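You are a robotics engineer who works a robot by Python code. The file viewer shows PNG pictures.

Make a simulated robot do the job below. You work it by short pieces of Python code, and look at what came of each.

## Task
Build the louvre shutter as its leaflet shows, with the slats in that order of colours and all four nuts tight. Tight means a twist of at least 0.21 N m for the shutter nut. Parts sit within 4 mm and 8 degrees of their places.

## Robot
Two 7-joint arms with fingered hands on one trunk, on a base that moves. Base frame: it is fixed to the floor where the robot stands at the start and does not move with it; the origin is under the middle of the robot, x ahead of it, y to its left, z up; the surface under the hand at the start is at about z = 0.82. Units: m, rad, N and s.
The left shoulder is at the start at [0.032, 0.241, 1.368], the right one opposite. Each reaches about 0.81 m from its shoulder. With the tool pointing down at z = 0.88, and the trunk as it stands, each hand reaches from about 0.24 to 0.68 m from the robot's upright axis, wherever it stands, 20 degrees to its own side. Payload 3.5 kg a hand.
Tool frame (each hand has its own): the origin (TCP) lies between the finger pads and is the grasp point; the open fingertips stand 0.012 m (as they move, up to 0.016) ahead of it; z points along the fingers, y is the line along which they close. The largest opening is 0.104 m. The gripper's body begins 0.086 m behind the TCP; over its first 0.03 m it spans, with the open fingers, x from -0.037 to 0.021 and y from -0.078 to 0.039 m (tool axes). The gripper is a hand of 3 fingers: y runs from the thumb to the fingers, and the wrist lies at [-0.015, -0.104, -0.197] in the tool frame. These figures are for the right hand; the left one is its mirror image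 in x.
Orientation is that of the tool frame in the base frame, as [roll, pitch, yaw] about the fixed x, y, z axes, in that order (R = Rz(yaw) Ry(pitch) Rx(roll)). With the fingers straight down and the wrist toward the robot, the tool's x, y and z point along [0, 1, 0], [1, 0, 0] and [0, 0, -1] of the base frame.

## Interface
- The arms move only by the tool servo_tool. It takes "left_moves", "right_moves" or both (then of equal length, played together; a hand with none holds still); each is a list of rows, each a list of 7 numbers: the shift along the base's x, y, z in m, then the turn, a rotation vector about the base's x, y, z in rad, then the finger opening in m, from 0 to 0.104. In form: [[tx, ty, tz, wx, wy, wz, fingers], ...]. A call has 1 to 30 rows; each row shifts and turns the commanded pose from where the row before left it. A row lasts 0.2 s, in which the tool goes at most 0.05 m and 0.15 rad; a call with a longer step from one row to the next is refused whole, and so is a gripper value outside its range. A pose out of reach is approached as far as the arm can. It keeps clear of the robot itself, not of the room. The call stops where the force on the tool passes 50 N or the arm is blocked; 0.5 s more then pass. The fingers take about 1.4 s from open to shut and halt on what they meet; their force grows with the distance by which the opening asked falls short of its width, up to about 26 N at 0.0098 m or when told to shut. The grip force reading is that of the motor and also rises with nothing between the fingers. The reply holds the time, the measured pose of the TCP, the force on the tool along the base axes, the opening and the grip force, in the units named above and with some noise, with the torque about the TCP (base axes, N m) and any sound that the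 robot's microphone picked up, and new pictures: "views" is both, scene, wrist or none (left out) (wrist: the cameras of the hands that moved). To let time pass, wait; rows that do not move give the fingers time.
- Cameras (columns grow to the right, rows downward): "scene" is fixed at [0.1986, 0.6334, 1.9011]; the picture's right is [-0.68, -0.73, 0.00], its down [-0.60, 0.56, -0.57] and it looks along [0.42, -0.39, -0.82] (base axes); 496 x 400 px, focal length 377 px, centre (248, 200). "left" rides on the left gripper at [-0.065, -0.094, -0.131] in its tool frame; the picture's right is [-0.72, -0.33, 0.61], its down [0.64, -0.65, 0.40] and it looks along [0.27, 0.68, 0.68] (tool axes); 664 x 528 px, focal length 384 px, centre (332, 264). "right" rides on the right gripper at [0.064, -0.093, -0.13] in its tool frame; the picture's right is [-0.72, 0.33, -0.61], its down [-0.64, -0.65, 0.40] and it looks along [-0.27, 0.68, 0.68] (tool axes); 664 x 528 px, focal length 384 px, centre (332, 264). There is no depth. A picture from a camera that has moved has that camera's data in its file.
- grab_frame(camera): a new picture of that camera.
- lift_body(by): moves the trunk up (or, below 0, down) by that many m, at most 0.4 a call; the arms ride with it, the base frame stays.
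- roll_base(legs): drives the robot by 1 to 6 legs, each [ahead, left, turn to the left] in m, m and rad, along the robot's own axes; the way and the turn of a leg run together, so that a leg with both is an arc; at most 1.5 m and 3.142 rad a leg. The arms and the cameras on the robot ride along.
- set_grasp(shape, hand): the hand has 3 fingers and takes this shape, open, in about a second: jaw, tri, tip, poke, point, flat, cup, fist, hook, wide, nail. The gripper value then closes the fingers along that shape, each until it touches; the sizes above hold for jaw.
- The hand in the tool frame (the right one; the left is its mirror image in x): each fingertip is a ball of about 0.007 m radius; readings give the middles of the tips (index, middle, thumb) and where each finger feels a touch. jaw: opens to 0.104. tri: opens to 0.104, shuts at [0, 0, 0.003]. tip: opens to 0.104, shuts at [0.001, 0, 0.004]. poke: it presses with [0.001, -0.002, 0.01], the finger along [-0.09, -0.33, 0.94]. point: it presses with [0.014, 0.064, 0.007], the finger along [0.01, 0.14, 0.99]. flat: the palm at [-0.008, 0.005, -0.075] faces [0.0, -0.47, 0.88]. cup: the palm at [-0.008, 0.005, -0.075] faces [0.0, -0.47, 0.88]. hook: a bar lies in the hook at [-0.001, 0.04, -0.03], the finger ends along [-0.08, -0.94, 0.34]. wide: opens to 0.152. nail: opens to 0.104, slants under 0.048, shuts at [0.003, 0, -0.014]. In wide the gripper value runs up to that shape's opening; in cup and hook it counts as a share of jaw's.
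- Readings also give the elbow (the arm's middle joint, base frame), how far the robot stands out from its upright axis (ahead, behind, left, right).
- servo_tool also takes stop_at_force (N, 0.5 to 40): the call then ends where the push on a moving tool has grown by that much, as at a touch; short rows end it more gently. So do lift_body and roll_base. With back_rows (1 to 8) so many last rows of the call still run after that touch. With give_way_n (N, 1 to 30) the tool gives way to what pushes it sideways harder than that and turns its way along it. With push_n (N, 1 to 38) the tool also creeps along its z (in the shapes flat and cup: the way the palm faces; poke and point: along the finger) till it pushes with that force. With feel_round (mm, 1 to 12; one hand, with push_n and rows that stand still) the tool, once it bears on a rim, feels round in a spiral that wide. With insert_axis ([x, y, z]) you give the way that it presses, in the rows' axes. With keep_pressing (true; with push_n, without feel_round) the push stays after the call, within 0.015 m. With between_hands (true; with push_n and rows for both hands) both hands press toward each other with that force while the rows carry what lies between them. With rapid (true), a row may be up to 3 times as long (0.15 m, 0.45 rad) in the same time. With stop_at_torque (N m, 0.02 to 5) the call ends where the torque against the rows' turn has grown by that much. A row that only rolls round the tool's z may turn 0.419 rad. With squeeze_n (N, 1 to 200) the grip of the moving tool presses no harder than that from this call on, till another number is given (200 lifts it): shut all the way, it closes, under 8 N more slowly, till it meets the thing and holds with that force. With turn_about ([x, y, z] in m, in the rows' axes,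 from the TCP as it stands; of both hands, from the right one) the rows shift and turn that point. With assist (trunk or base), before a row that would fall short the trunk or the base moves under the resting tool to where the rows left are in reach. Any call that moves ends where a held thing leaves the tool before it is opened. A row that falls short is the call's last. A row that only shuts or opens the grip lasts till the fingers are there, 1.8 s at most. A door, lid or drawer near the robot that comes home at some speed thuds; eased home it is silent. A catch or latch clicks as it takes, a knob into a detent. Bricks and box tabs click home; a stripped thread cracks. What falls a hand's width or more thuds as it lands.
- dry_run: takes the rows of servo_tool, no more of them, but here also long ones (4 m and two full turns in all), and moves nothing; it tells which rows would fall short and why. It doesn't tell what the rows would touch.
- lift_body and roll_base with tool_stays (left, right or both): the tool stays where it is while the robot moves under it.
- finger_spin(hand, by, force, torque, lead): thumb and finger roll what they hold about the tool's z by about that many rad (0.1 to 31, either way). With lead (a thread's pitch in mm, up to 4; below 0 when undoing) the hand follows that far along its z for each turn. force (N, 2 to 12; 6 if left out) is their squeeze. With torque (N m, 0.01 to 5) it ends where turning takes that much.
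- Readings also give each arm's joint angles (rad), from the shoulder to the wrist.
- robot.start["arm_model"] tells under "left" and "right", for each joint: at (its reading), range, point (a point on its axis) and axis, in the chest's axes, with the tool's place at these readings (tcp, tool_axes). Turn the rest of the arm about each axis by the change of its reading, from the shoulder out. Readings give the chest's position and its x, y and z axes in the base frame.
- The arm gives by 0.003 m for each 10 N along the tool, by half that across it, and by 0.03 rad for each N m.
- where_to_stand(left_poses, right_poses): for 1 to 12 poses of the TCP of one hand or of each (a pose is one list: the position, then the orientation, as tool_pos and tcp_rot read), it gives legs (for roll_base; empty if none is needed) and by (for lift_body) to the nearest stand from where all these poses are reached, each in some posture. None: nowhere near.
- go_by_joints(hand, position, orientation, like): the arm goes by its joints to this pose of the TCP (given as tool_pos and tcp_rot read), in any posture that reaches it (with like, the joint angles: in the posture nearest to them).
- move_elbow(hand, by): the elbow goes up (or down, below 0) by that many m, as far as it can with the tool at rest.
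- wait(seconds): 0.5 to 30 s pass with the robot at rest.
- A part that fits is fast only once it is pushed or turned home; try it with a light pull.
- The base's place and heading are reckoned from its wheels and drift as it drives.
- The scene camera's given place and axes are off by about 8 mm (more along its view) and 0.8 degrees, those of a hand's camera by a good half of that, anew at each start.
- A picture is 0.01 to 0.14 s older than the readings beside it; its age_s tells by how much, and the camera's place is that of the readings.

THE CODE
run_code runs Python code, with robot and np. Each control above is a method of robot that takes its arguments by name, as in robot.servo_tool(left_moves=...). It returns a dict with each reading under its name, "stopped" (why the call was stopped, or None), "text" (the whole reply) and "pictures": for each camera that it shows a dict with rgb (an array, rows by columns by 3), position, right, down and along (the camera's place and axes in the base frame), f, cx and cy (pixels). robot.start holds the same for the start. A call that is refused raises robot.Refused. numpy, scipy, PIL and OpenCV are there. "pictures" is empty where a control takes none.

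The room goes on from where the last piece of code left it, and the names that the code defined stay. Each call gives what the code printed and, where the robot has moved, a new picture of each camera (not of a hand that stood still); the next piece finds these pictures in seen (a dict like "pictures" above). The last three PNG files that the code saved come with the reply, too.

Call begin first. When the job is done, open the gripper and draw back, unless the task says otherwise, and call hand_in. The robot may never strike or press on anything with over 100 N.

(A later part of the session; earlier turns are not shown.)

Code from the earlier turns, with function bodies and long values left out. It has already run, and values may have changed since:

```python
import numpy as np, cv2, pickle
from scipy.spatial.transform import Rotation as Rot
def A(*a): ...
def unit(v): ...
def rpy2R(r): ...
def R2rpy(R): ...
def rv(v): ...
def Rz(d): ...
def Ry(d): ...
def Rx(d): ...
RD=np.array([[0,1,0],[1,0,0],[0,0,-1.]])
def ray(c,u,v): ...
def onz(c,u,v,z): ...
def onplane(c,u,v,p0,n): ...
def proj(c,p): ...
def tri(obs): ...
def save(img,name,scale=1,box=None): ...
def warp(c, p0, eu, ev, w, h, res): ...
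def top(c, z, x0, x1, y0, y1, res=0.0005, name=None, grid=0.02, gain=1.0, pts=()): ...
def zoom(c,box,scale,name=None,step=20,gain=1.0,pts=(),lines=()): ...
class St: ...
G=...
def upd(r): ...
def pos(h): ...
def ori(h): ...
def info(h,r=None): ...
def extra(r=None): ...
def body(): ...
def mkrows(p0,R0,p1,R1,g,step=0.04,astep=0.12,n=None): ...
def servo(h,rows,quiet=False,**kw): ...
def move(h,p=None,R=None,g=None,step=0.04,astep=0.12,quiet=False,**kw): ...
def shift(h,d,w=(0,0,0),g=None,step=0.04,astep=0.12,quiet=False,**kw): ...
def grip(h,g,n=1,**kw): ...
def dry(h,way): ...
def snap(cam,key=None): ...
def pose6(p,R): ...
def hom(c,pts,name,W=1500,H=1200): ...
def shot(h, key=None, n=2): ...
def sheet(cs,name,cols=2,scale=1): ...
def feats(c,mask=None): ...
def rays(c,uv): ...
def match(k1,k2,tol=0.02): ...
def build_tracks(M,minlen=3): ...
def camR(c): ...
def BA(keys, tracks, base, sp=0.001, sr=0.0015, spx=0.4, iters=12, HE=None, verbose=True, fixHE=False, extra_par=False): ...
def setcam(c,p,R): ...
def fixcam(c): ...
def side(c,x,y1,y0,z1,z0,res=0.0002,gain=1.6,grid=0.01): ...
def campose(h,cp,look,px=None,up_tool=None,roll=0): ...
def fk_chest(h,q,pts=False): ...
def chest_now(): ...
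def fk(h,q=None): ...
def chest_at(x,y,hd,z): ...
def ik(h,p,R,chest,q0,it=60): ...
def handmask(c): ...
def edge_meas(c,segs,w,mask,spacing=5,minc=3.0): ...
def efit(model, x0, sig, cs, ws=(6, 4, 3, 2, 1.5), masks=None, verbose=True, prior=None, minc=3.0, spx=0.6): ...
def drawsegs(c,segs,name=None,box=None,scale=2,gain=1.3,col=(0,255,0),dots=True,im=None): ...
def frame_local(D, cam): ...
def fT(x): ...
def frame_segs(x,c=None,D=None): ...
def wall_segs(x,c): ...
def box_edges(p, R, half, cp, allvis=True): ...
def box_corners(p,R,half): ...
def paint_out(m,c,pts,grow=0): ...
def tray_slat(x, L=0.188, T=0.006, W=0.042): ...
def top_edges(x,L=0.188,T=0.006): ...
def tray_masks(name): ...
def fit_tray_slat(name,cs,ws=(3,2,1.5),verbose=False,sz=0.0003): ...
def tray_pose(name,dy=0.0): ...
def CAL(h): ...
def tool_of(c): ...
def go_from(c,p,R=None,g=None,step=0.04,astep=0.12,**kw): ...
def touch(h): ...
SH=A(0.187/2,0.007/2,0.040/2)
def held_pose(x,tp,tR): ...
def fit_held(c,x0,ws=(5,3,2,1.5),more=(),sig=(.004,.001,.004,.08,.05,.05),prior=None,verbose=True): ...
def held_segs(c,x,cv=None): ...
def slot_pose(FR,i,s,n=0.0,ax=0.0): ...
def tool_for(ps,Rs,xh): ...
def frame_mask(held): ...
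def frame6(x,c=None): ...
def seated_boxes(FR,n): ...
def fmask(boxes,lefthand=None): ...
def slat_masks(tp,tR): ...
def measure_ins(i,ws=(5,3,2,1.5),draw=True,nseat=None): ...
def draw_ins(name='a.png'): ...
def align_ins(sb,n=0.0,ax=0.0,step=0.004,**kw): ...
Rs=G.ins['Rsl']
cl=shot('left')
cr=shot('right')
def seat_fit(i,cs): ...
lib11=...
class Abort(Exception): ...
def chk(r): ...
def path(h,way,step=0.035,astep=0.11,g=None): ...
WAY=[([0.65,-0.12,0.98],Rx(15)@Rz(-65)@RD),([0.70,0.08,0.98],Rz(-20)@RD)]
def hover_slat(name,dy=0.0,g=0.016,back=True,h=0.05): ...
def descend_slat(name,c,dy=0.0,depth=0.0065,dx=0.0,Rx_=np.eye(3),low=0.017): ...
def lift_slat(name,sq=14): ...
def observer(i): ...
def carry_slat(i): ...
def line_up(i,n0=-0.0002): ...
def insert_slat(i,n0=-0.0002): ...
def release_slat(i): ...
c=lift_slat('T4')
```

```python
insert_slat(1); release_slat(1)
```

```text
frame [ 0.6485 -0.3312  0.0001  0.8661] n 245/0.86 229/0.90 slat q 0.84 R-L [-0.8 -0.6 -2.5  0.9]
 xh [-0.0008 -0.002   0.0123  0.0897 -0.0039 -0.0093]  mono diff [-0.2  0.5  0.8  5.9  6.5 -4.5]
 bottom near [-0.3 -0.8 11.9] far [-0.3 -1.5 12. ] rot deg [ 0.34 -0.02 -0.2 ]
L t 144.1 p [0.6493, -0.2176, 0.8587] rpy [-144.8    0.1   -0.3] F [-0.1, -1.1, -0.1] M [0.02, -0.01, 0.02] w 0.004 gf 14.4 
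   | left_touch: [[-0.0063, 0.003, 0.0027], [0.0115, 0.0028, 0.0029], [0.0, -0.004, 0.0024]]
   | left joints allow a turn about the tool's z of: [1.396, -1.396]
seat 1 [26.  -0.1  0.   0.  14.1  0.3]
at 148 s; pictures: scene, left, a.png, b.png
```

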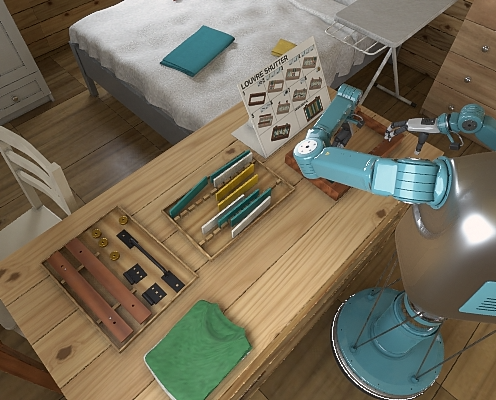

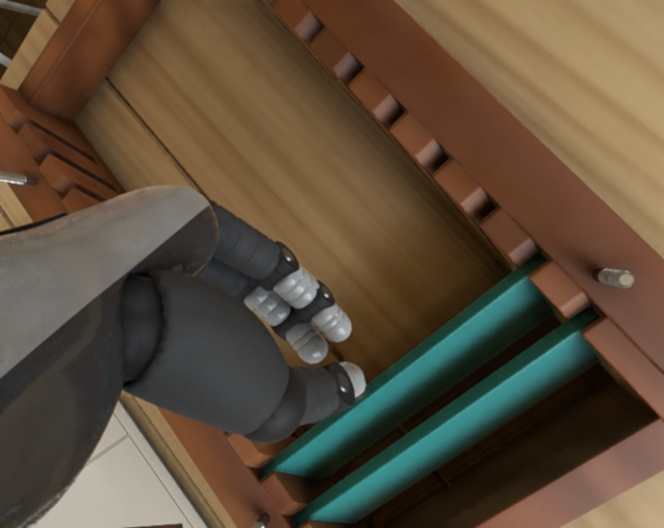

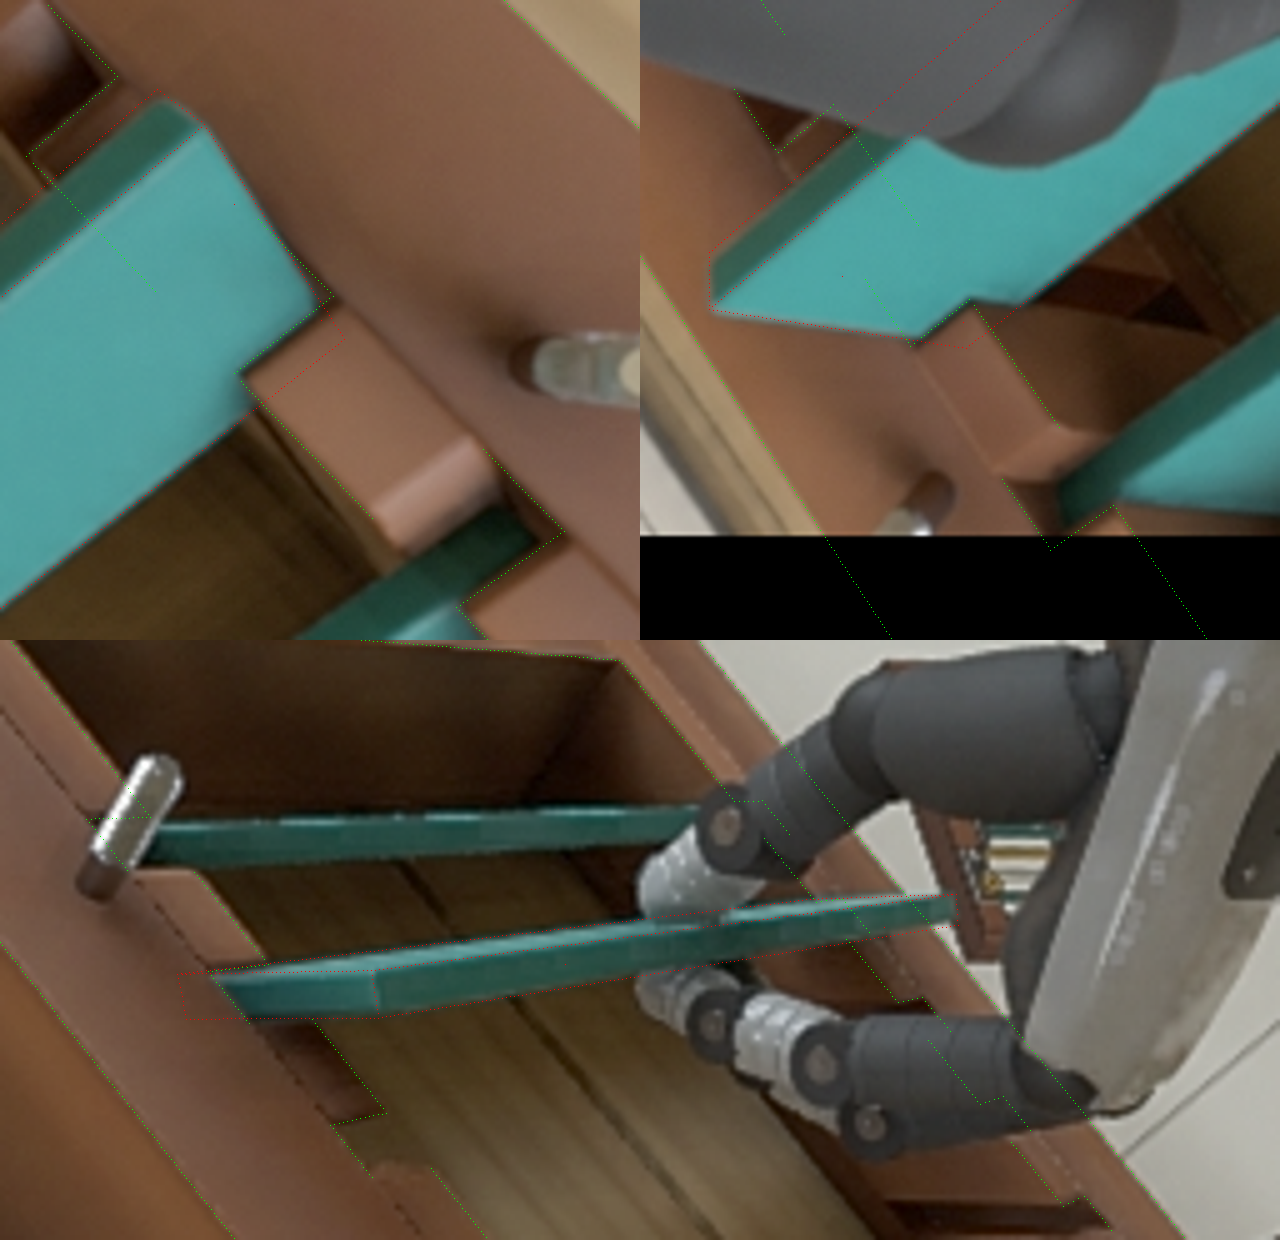

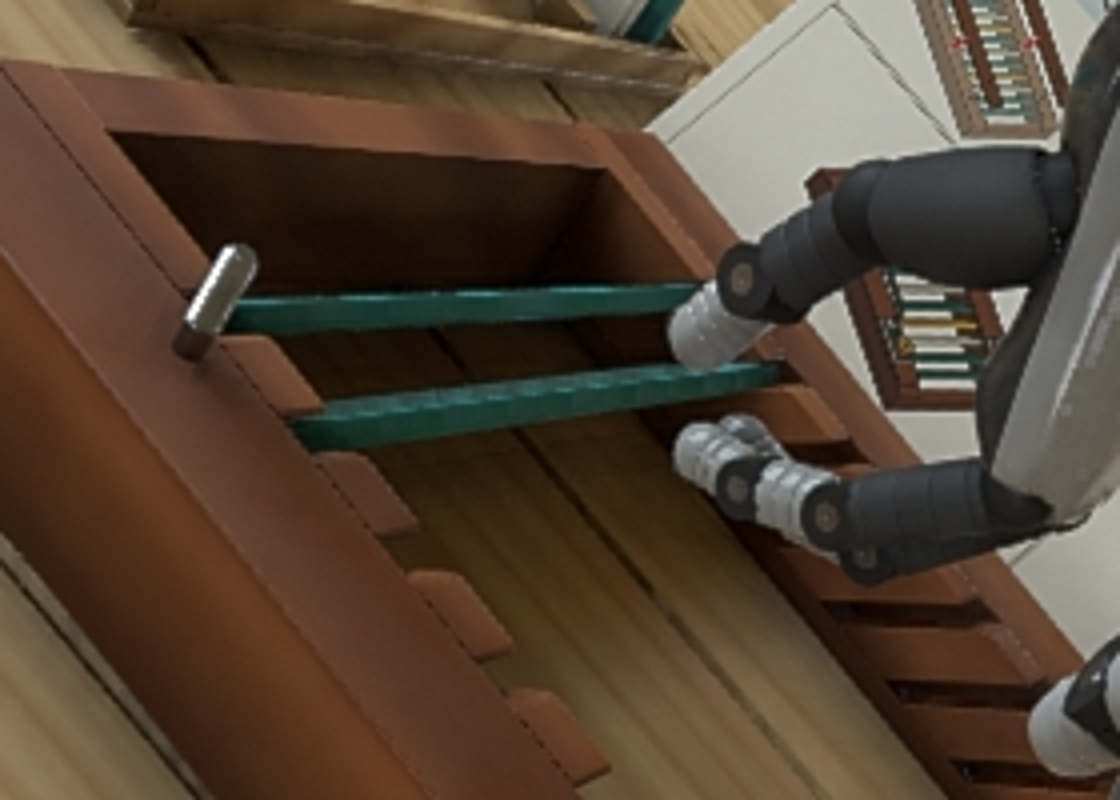

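```python
c=hover_slat('W1',g=0.013); c=descend_slat('W1',c,depth=0.003,dx=-0.001,low=0.016)
print('T1',(fit_tray_slat('T1',[c])-G.slats['T1'])*1000)
```

```text
W1 [0.671  0.1462 0.0702 0.8678] moved [ 0.6 -0.7 -2.8 -0.1] q 0.96 [1.368, 2.354, -1.946, 2.15, 0.621, -0.606, 1.346] [0.3676, 0.2726, 1.2765]
 low hover err [  2.1   0.2 -16.4]
L t 156.5 p [0.6717, 0.1452, 0.8708] rpy [179.9   0.2  94.4] F [-0.7, -0.3, 1.1] M [0.02, -0.03, 0.02] w 0.0141 gf 0.0 STOP:stopped in row 5 (left hand): the force on the tool changed by as much as was asked; the commanded pose now lies on the row's line, as far along as the tool got
   | left_touch: [-, [0.0115, 0.028, 0.0025], -]
   | left joints allow a turn about the tool's z of: [5.934, -2.269]
   | stopped in row 5 (left hand): the force on the tool changed by as much as was asked; the commanded pose now lies on the row's line, as far along as the tool got
Traceback (most recent call last):
  File "code39", line 2, in <module>
    c=hover_slat('W1',g=0.013); c=descend_slat('W1',c,depth=0.003,dx=-0.001,low=0.016)
                                  ~~~~~~~~~~~~^^^^^^^^^^^^^^^^^^^^^^^^^^^^^^^^^^^^^^^^
Abort: stopped in row 5 (left hand): the force on the tool changed by as much as was asked; the commanded pose now lies on the row's line, as far along as the tool got
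at 156 s; pictures: scene, left
```

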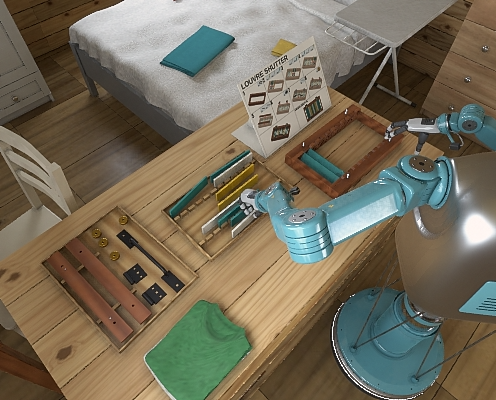

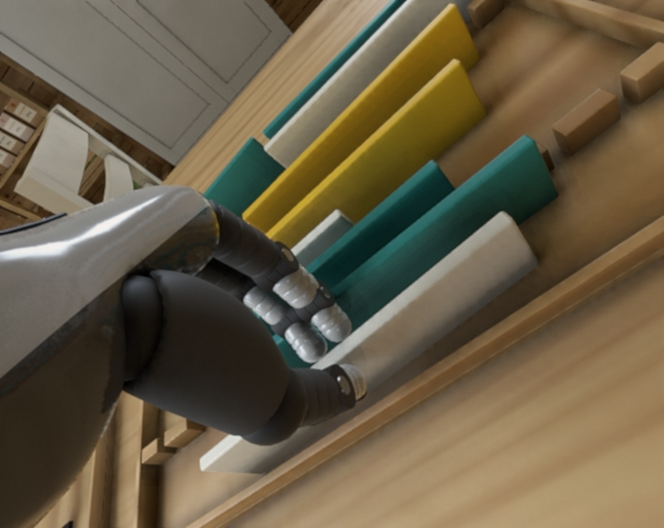

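```python
shift('left',[0,0,0.02],step=0.007); c=shot('left')
for k in ['W1','T1','T2']:
    x=fit_tray_slat(k,[c]); print(k,(x-G.slats[k])*1000); G.slats[k]=x
p,R=tray_pose('W1',0.070)
r=dry('left',[(p+[0,0,0.02],R),(p,R),(p+[0,0,0.06],R),([0.59,0.23,0.92],RD),([0.59,0.23,0.857],RD),([0.59,0.16,0.857],RD)])
c=descend_slat('W1',c,dy=0.070,depth=0.005,dx=-0.0005,low=0.018); print('T1',(fit_tray_slat('T1',[c])-G.slats['T1'])*1000); extra()
```

```text
L t 157.5 p [0.67, 0.1444, 0.8916] rpy [179.9   0.2  94.4] F [0.1, -0.1, 0.0] M [0.0, -0.04, 0.04] w 0.0147 gf 0.0 
   | left joints allow a turn about the tool's z of: [5.934, -2.269]
W1 [ 1.0738 -0.0384  0.633  -0.1462]
T1 [ 0.5583 -0.1558 -0.4581 -0.0401]
T2 [ 0.7466 -0.2959 -2.1976 -0.0289]
every row is in reach
left fingertips at the last pose, as now bent (base frame): [[0.603, 0.155, 0.851], [0.604, 0.172, 0.851], [0.576, 0.161, 0.853]]
 low hover err [  0.3  -0.6 -18.2]
 astride [68.7 -0.6  7. ] slat moved [-0.6 -0.   0.3  0.4]
T1 [-0.3504 -0.0042 -2.4677  0.1277]
   | left_mean force: [0.02, -0.16, -0.21]
   | right_mean force: [-0.28, -0.24, -0.03]
at 162 s; pictures: scene, left
```

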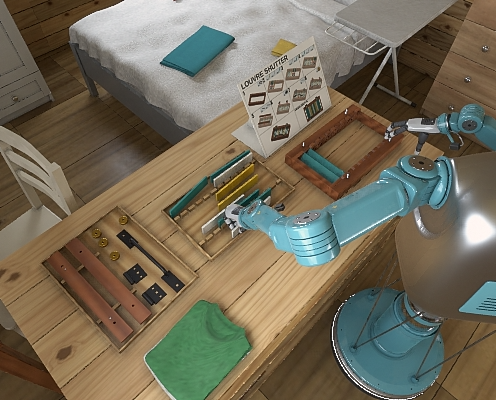

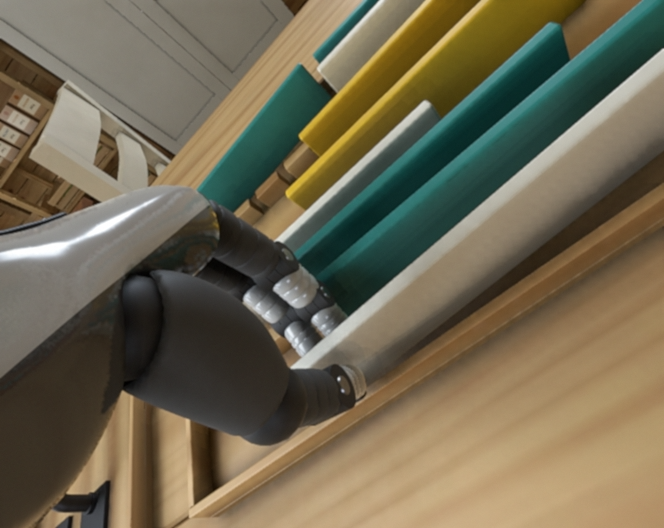

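```python
grip('left',0.0,1,squeeze_n=20); shift('left',[0,0,0.012],step=0.004,stop_at_force=5)
c=shot('left'); x1=fit_held(c,G.xh,ws=(10,7,5,3,2,1.5),sig=(.0005,.003,.003,.08,.05,.05))
drawsegs(c,held_segs(c,x1),'a.png',col=(255,0,0))
```

```text
L t 163.3 p [0.6644, 0.2144, 0.8608] rpy [-180.    -0.1   93.9] F [0.6, -0.3, 0.3] M [-0.01, 0.03, 0.04] w 0.0028 gf 20.1 
   | left_mean force: [0.16, -0.01, 0.15]
   | left_touch: [[-0.0074, 0.002, 0.0036], [0.0114, 0.0022, 0.0041], [-0.0004, -0.0053, 0.0027]]
   | right_mean force: [0.4, -0.13, -0.38]
   | left joints allow a turn about the tool's z of: [6.283, -2.618]
L t 164.3 p [0.667, 0.2155, 0.8733] rpy [179.9  -0.2  93.9] F [0.0, -0.3, -1.0] M [0.02, 0.01, 0.06] w 0.0014 gf 19.7 
   | left_touch: [[-0.0059, 0.0019, 0.004], [0.012, 0.0031, 0.0045], [-0.0004, -0.0058, 0.003]]
   | left joints allow a turn about the tool's z of: [6.283, -2.618]
fit n 139 med 0.04 in 0.99 x [-0.0688 -0.0015  0.0134  0.0969  0.0528  0.0397] sd [ 0.5     1.5351  2.5294 13.3268  6.837   4.9775]
at 165 s; pictures: scene, left, a.png
```

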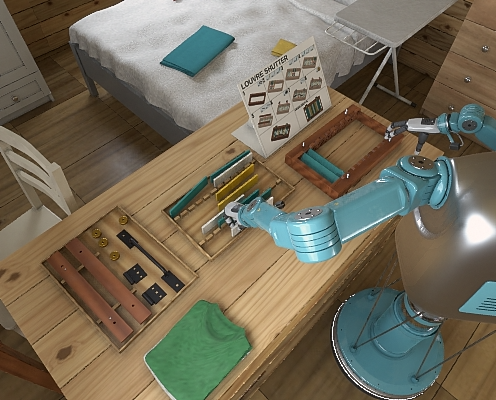

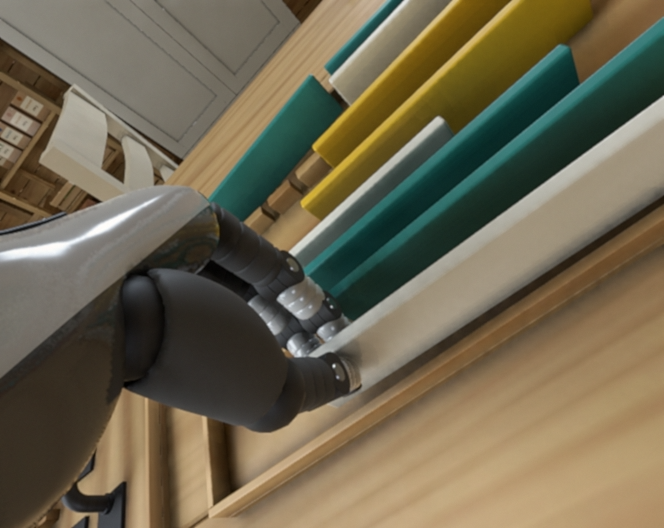

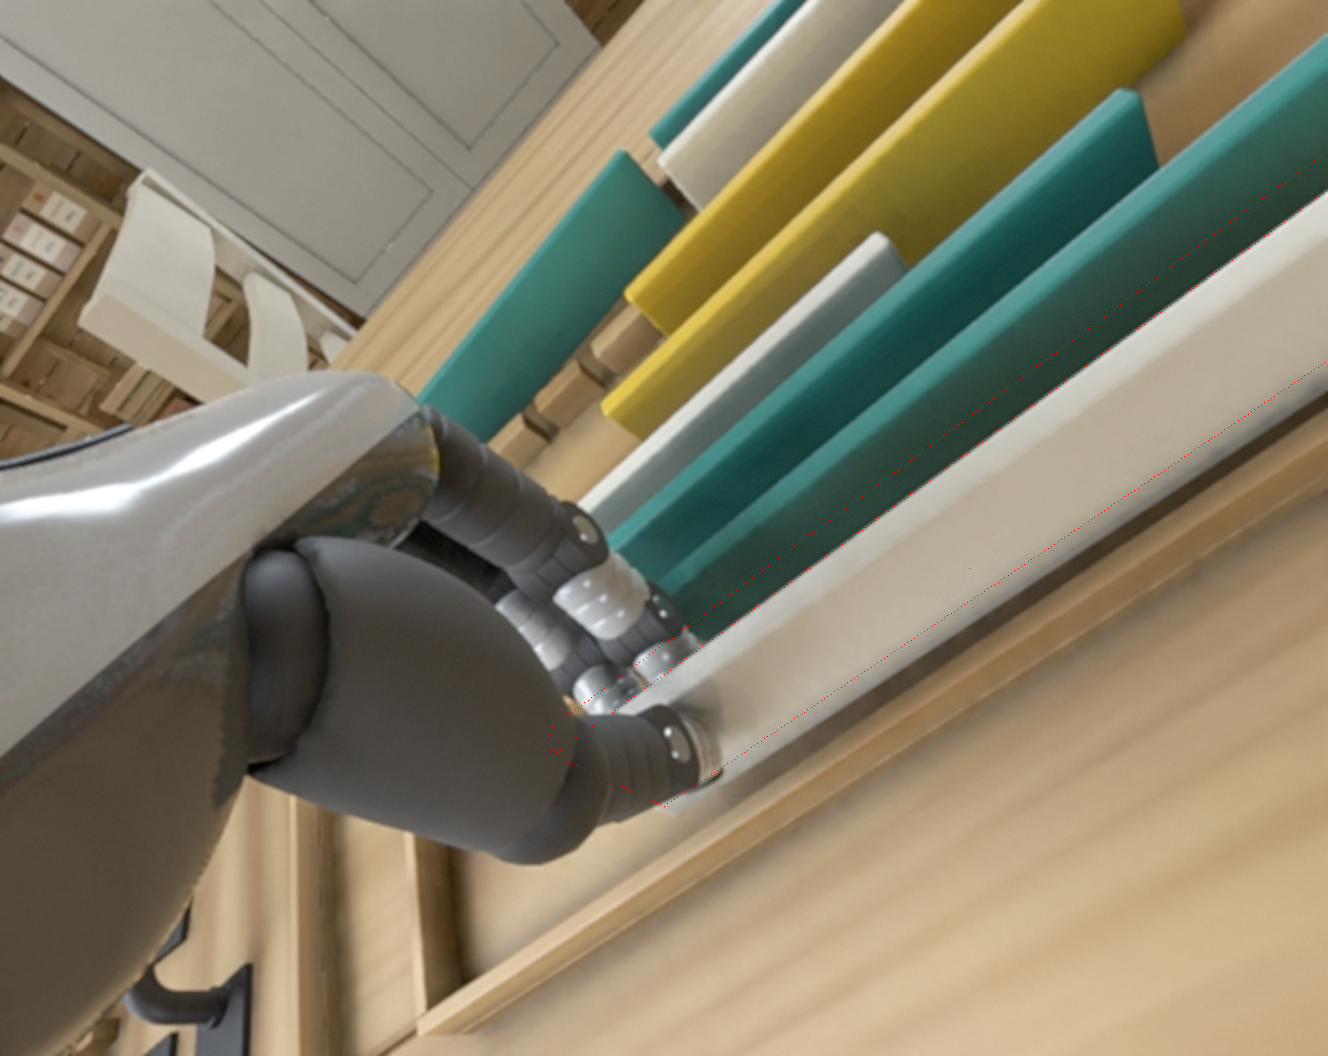

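```python
pr,Rr=campose('right',[0.37,-0.26,1.04],[0.66,0.14,0.86],px=(250,170)); r=dry('right',[(pr,Rr)]); print(pr)
path('right',[(pr,Rr)]); cr=shot('right'); cl=shot('left')
x0=x1+A(0,-0.004,0.003,0,0,0)
u,v=proj(cr,[0.66,0.14,0.86]); drawsegs(cr,held_segs(cl,x0,cr),'a.png',box=(u-130,v-110,u+130,v+110),scale=5,col=(255,0,0))
```

```text
every row is in reach
right fingertips at the last pose, as now bent (base frame): [[0.535, -0.146, 0.974], [0.549, -0.156, 0.973], [0.471, -0.234, 0.93]]
[ 0.5046 -0.1925  0.9546]
at 167 s; pictures: scene, right, a.png
```

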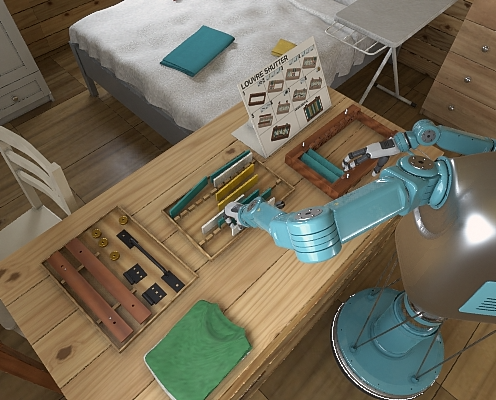

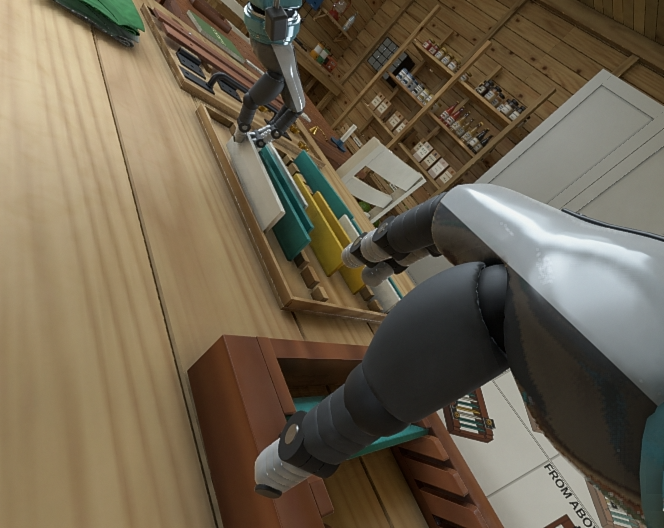

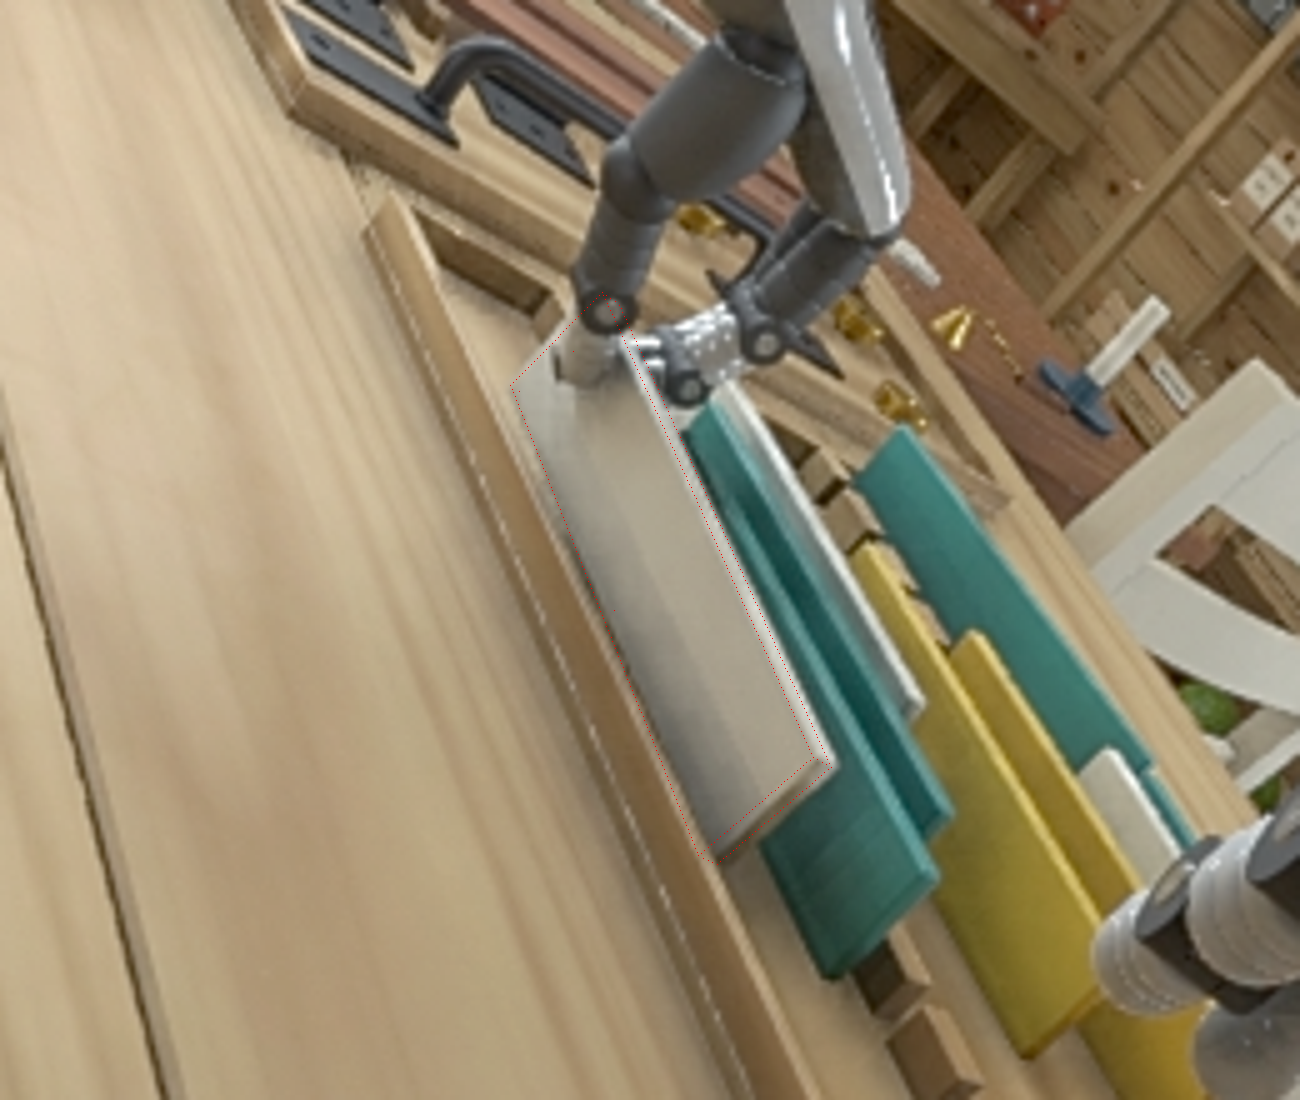

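```python
def held2(x0,ws=(5,3,2,1.5),name='a.png'):
    cr=shot('right'); cl=shot('left'); tp,tR=tool_of(cl)
    x=efit(lambda x,cc:box_edges(*held_pose(x,tp,tR),SH,cc['position']),x0,(.002,.003,.004,.08,.05,.05),[cl,cr],ws=ws,masks=slat_masks(tp,tR))
    ps,Rs=held_pose(x,tp,tR); print(' bottom ends',ps+Rs@A(-SH[0],0,SH[2]),ps+Rs@A(SH[0],0,SH[2]))
    u,v=proj(cr,ps); box=(int(u)-110,int(v)-88,int(u)+110,int(v)+88)
    a=drawsegs(cl,held_segs(cl,x),scale=1,col=(255,0,0)); b=drawsegs(cr,held_segs(cl,x,cr),box=box,scale=3,col=(255,0,0))
    save(np.hstack([np.array(a),np.array(b)]),name); G.cl=cl; return x
x1=held2(x0,name='b.png')
shift('left',[0,0,0.012],step=0.004); x1=held2(x1)
```

```text
fit n 161 med 0.55 in 0.61 x [-0.0665 -0.001   0.0211  0.155   0.0606  0.0423] sd [0.6494 0.2208 0.3404 3.3063 5.5174 3.8965]
 bottom ends [0.6699 0.0571 0.8256] [0.6658 0.2437 0.8372]
L t 169.4 p [0.6646, 0.2165, 0.8829] rpy [179.9  -0.3  94. ] F [-0.8, 0.2, -0.3] M [0.01, 0.01, 0.03] w 0.0013 gf 20.1 
   | left_touch: [[-0.0077, 0.0006, 0.0044], [0.0115, 0.0035, 0.0039], [-0.001, -0.0061, 0.0023]]
   | left joints allow a turn about the tool's z of: [6.283, -2.618]
fit n 197 med 0.06 in 0.88 x [-0.0658 -0.0036  0.017   0.2042  0.0439  0.0768] sd [0.5531 0.2341 0.3524 2.5505 3.8134 2.8642]
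 bottom ends [0.661  0.0578 0.8418] [0.6633 0.2446 0.8494]
at 170 s; pictures: scene, left, b.png, a.png
```

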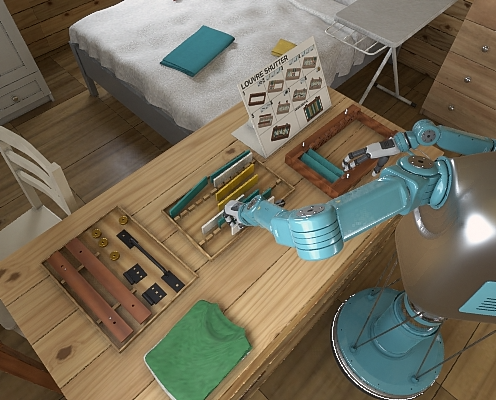

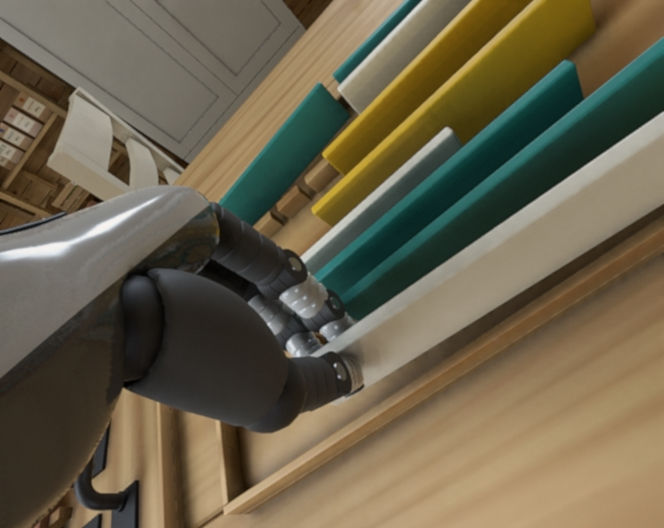

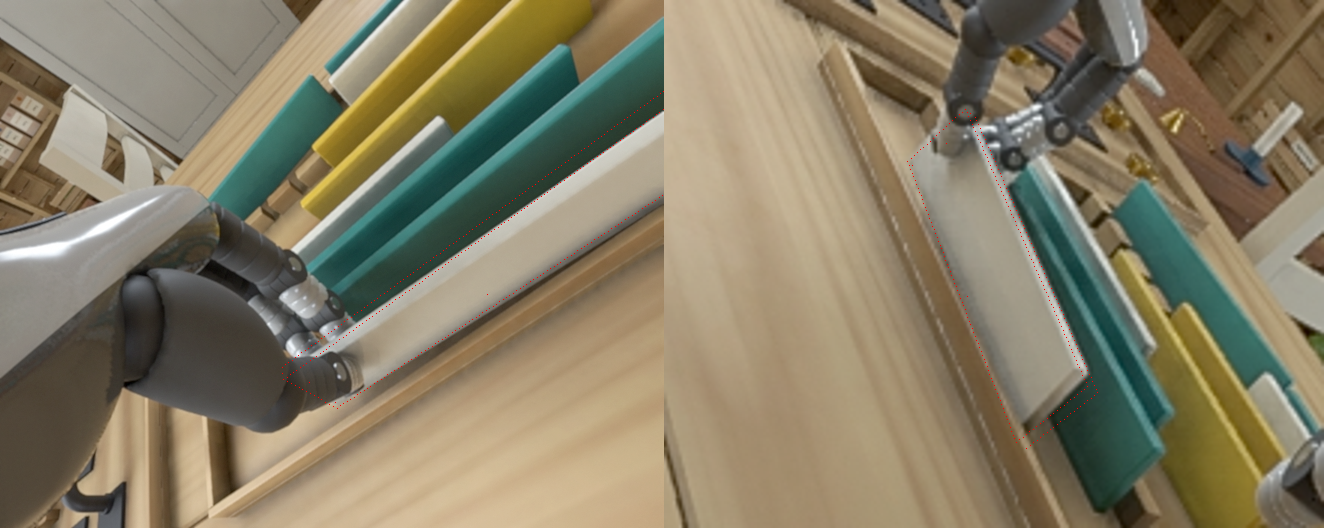

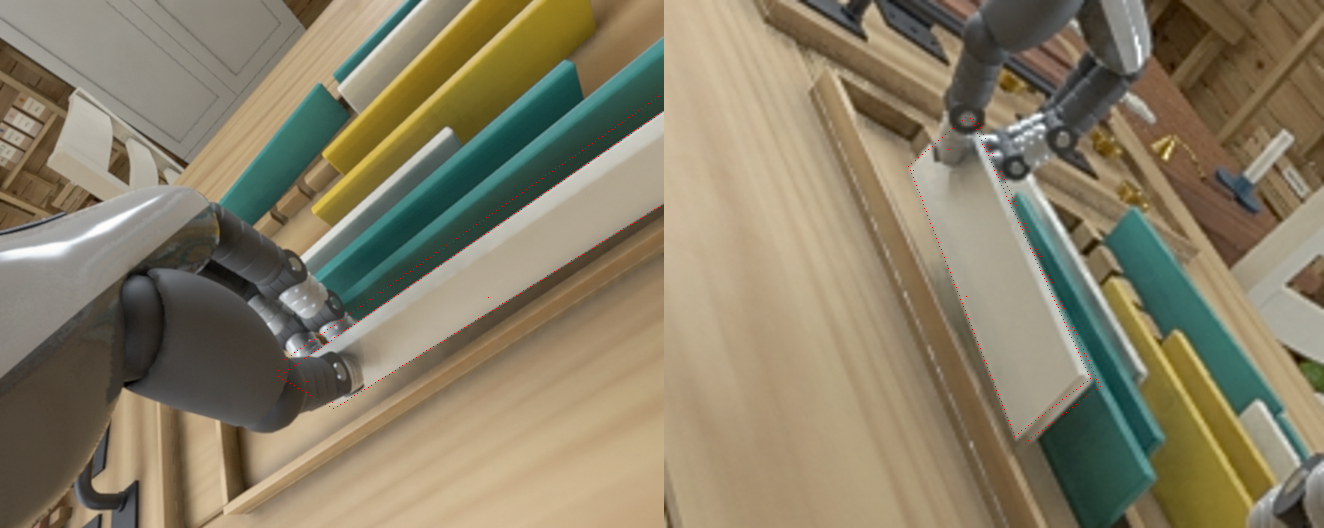

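```python
lib12=r'''
CP=A(0,-0.0015,0.0035)
def piv2x(y): return np.r_[CP+A(0,y[1],0)+rv(y[3:6])@A(y[0],0,y[2]),y[3:6]]
def x2piv(x):
    q=rv(x[3:6]).T@(x[:3]-CP); return np.r_[q[0],q[1],q[2],x[3:6]]
def held_piv(y0,use_right=True,name='a.png',starts=None):
    cl=shot('left'); cs=[cl]; tp,tR=tool_of(cl)
    if use_right: cs.append(shot('right'))
    best=None
    for d in (starts or [(0,0,0),(0,0,-0.03),(0,0,0.03),(0.06,0,0),(0,0.03,0),(0.06,0.03,-0.03)]):
        y=efit(lambda y,cc:box_edges(*held_pose(piv2x(y),tp,tR),SH,cc['position']),A(y0)+np.r_[0,0,0,d],(.0007,.0003,.0005,.08,.05,.05),cs,ws=(6,4,3,2,1.5),masks=slat_masks(tp,tR),prior=y0,verbose=False)
        sc=np.sum(np.abs(G.lastfit[1])<0.7)-np.sum(((y-y0)[:3]/A(.0007,.0003,.0005))**2)
        if best is None or sc>best[0]: best=(sc,y,len(G.lastfit[1]))
    y=best[1]; x=piv2x(y); ps,Rs=held_pose(x,tp,tR); print(' piv',y,'score',round(best[0]),best[2],'bottom ends',ps+Rs@A(-SH[0],0,SH[2]),ps+Rs@A(SH[0],0,SH[2]))
    ims=[np.array(drawsegs(cl,held_segs(cl,x),scale=1,col=(255,0,0)))]
    if use_right:
        cr=cs[1]; u,v=proj(cr,ps); box=(int(u)-110,int(v)-88,int(u)+110,int(v)+88); ims.append(np.array(drawsegs(cr,held_segs(cl,x,cr),box=box,scale=3,col=(255,0,0))))
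    save(np.hstack(ims),name); G.cl=cl; G.xh=x; return y
'''
open('lib12.py','w').write(lib12); exec(lib12)
chk(shift('left',[0,0,0.045],step=0.015,quiet=True))
y0=A(-0.0687,0,0.0095,0.1,0.06,0.05)
y=held_piv(y0,name='b.png')
pt,Rt=tool_for(A(0.59,0.15,0.8215+0.02+0.06),RD,G.xh)
path('left',[(pt,Rt)],step=0.015,astep=0.05)
pt,Rt=tool_for(A(0.59,0.15,0.8215+0.02+0.015),RD,G.xh); path('left',[(pt,Rt)],step=0.012)
y=held_piv(np.r_[y0[:3],y[3:]])
```

```text
piv [-0.0689 -0.0002  0.0101  0.0156  0.0449  0.0777] score 222 267 bottom ends [0.6618 0.055  0.8874] [0.6637 0.2418 0.8966]
 piv [-0.0688 -0.0003  0.01    0.0233  0.0551  0.0595] score 257 270 bottom ends [0.5944 0.0565 0.8337] [0.5912 0.2435 0.8351]
at 176 s; pictures: scene, left, b.png, a.png
```

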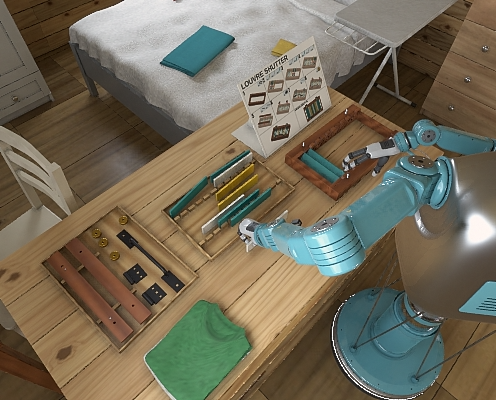

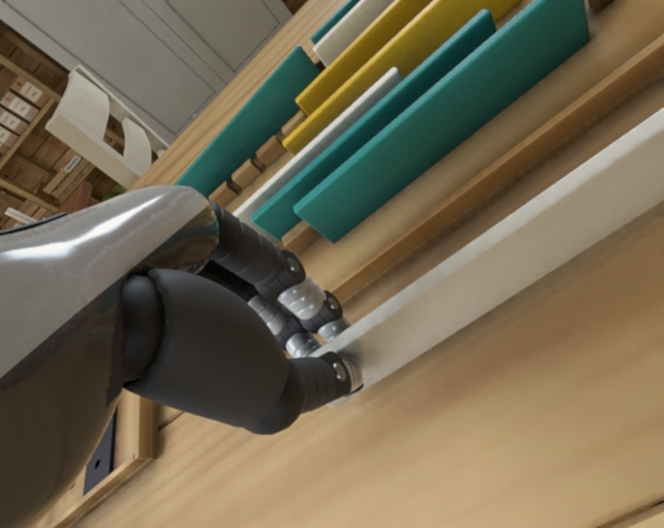

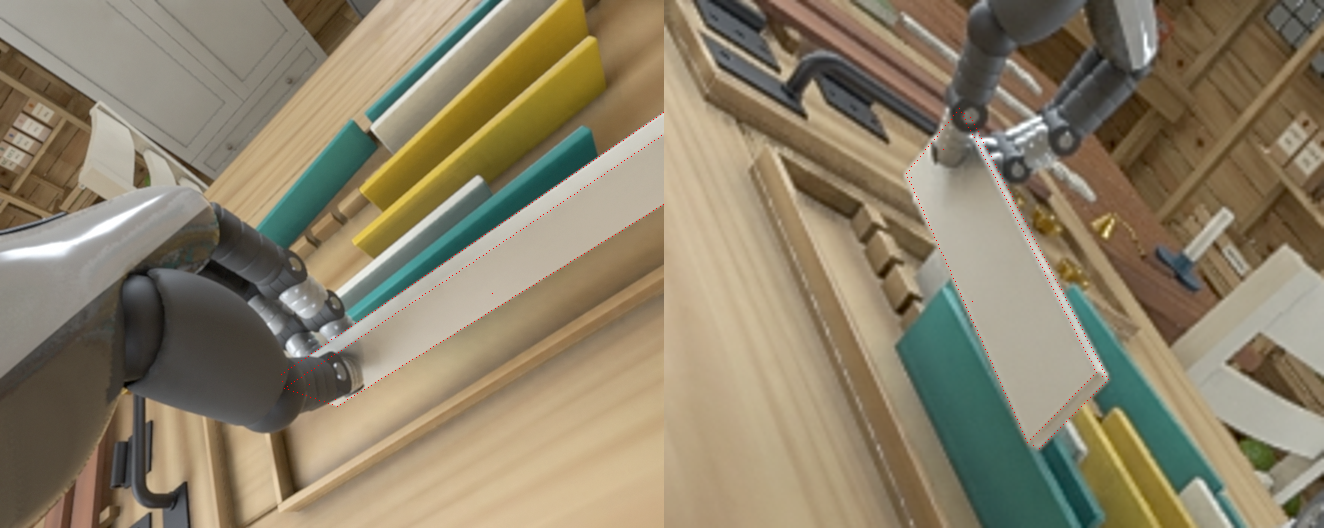

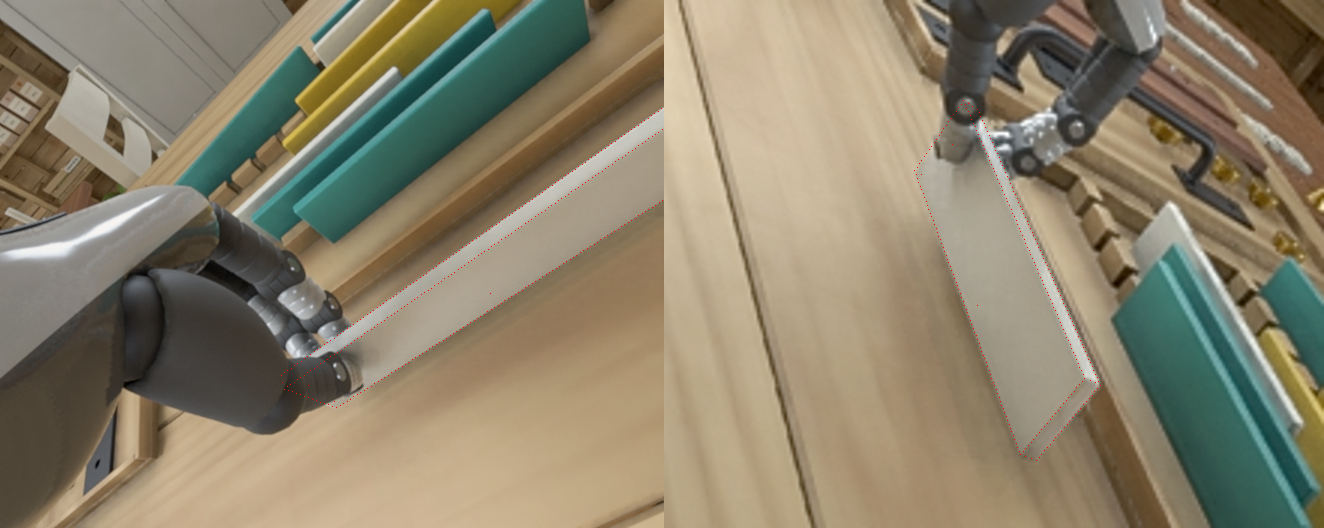

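```python
shift('left',[0,0,-0.017],step=0.002,stop_at_force=2.5)
y=held_piv(np.r_[y0[:3],y[3:]],name='b.png')
grip('left',0.014,1)
c=shot('left'); cr=shot('right')
ps,Rs=held_pose(G.xh,*tool_of(G.cl)); G.slats['W1']=A(ps[0],ps[1],np.arctan2(-Rs[0,0],Rs[1,0]),ps[2]+0.02)
x=fit_tray_slat('W1',[c,cr],ws=(5,3,2,1.5),sz=0.002,verbose=True); G.slats['W1']=x
drawsegs(c,box_edges(*tray_slat(x),c['position']),'a.png',col=(255,0,0),scale=1.5)
```

```text
L t 178.7 p [0.5937, 0.219, 0.8545] rpy [179.4   2.8  94.5] F [-0.5, -0.3, 0.6] M [0.01, 0.01, -0.01] w 0.0024 gf 20.1 STOP:stopped in row 9 (left hand): the force on the tool changed by as much as was asked; the commanded pose now lies on the row's line, as far along as the tool got
   | left_touch: [[-0.0069, 0.0008, 0.0025], [0.0121, 0.0025, 0.0023], [0.0004, -0.0065, 0.0029]]
   | left joints allow a turn about the tool's z of: [5.585, -2.443]
   | stopped in row 9 (left hand): the force on the tool changed by as much as was asked; the commanded pose now lies on the row's line, as far along as the tool got
 piv [-0.0684 -0.0005  0.0098  0.0232  0.0446  0.0634] score 258 271 bottom ends [0.5932 0.057  0.8212] [0.5905 0.244  0.8207]
L t 181.2 p [0.5939, 0.2189, 0.8544] rpy [179.4   2.8  94.4] F [0.1, -0.6, -1.1] M [0.02, 0.01, 0.01] w 0.0153 gf 0.0 
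   | left_mean force: [-0.11, 0.21, 0.23]
   | right_mean force: [-0.04, -0.1, -0.14]
   | left joints allow a turn about the tool's z of: [5.585, -2.443]
fit n 280 med 0.09 in 0.95 x [0.5918 0.1514 0.0157 0.8609] sd [0.1069 0.4079 0.5429 0.1699]
at 182 s; pictures: scene, left, b.png, a.png
```

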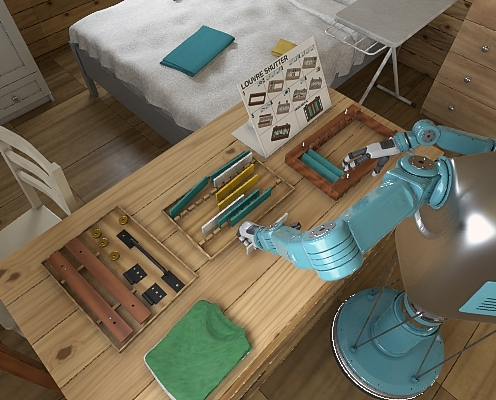

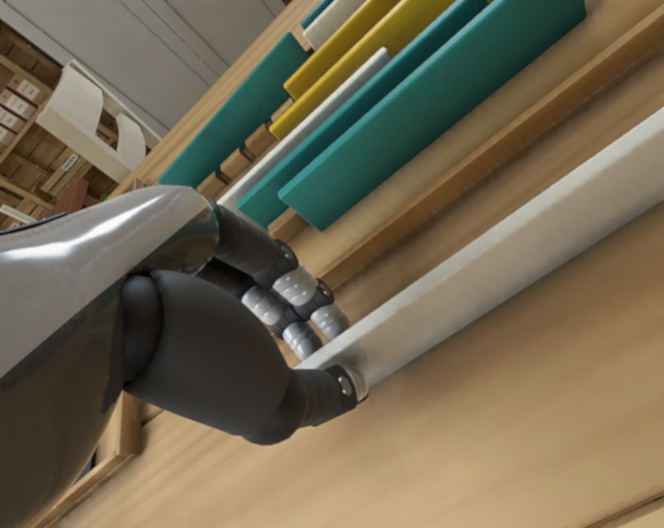

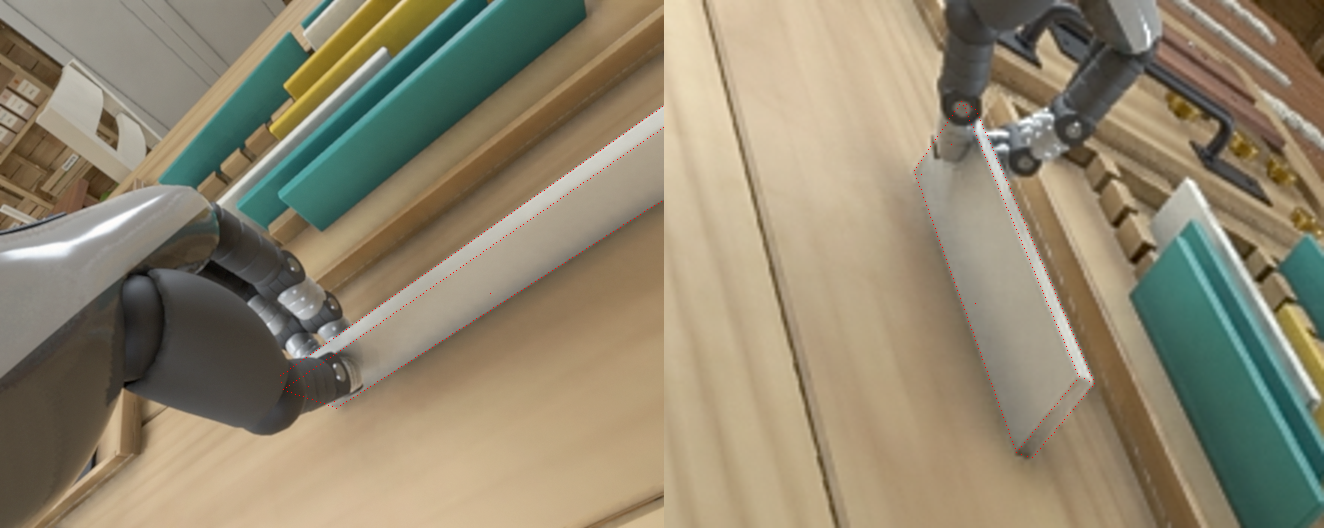

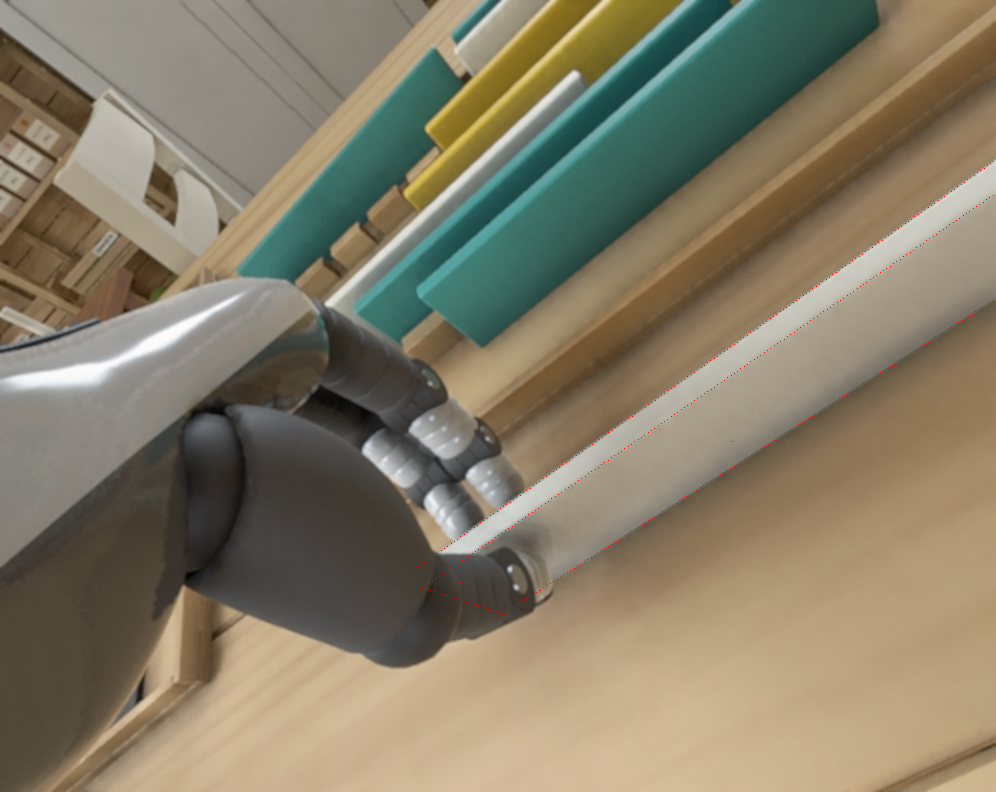

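```python
grip('left',0.02,quiet=True); chk(shift('left',[0,0,0.025],step=0.008,quiet=True)); c=shot('left')
c=descend_slat('W1',c); c=lift_slat('W1')
y=held_piv(x2piv(G.xh)*A(1,0,1,1,1,1),name='b.png')
carry_slat(2); line_up(2)
```

```text
low hover err [  1.6   1.9 -17.5]
 low hover err [  0.5  -0.5 -16.4]
 astride [-1.2  0.5  5.7] slat moved [-0.7 -0.3  0.5  0.2]
 grip 0.0036 13.8 ['left_touch: [[-0.0055, 0.0038, 0.004], [0.0113, 0.0042, 0.0026], [-0.0004, -0.0025, 0.0032]]']
fit n 97 med 0.17 in 0.69 x [-0.0023 -0.0015  0.0151 -0.0227  0.1664 -0.1033] sd [0.4268 0.9206 1.4501 8.7698 8.4031 5.1967]
 piv [-0.0044 -0.0002  0.0117 -0.0202  0.1983 -0.1209] score 101 135 bottom ends [0.602  0.0615 0.8811] [0.5768 0.2431 0.918 ]
L t 202.9 p [0.6557, -0.2967, 0.9559] rpy [-140.1   11.6    3.4] F [0.3, 0.1, -1.1] M [0.01, 0.0, -0.02] w 0.0041 gf 13.9 
   | left_touch: [[-0.0068, 0.0046, 0.0028], [0.0113, 0.0024, 0.0029], [0.0002, -0.0032, 0.003]]
   | left hand out of reach, approached as far as the arm can: row 22 (row 22: joint 1, 2 at its end (1 is at the shoulder); short by 0.011 m and 0.035 rad)
   | left joints allow a turn about the tool's z of: [0.0, -0.175]
Traceback (most recent call last):
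  File "code46", line 5, in <module>
    carry_slat(2); line_up(2)
    ~~~~~~~~~~^^^
Abort: fell short 0.0467 0.046
at 203 s; pictures: scene, right, left, b.png
```

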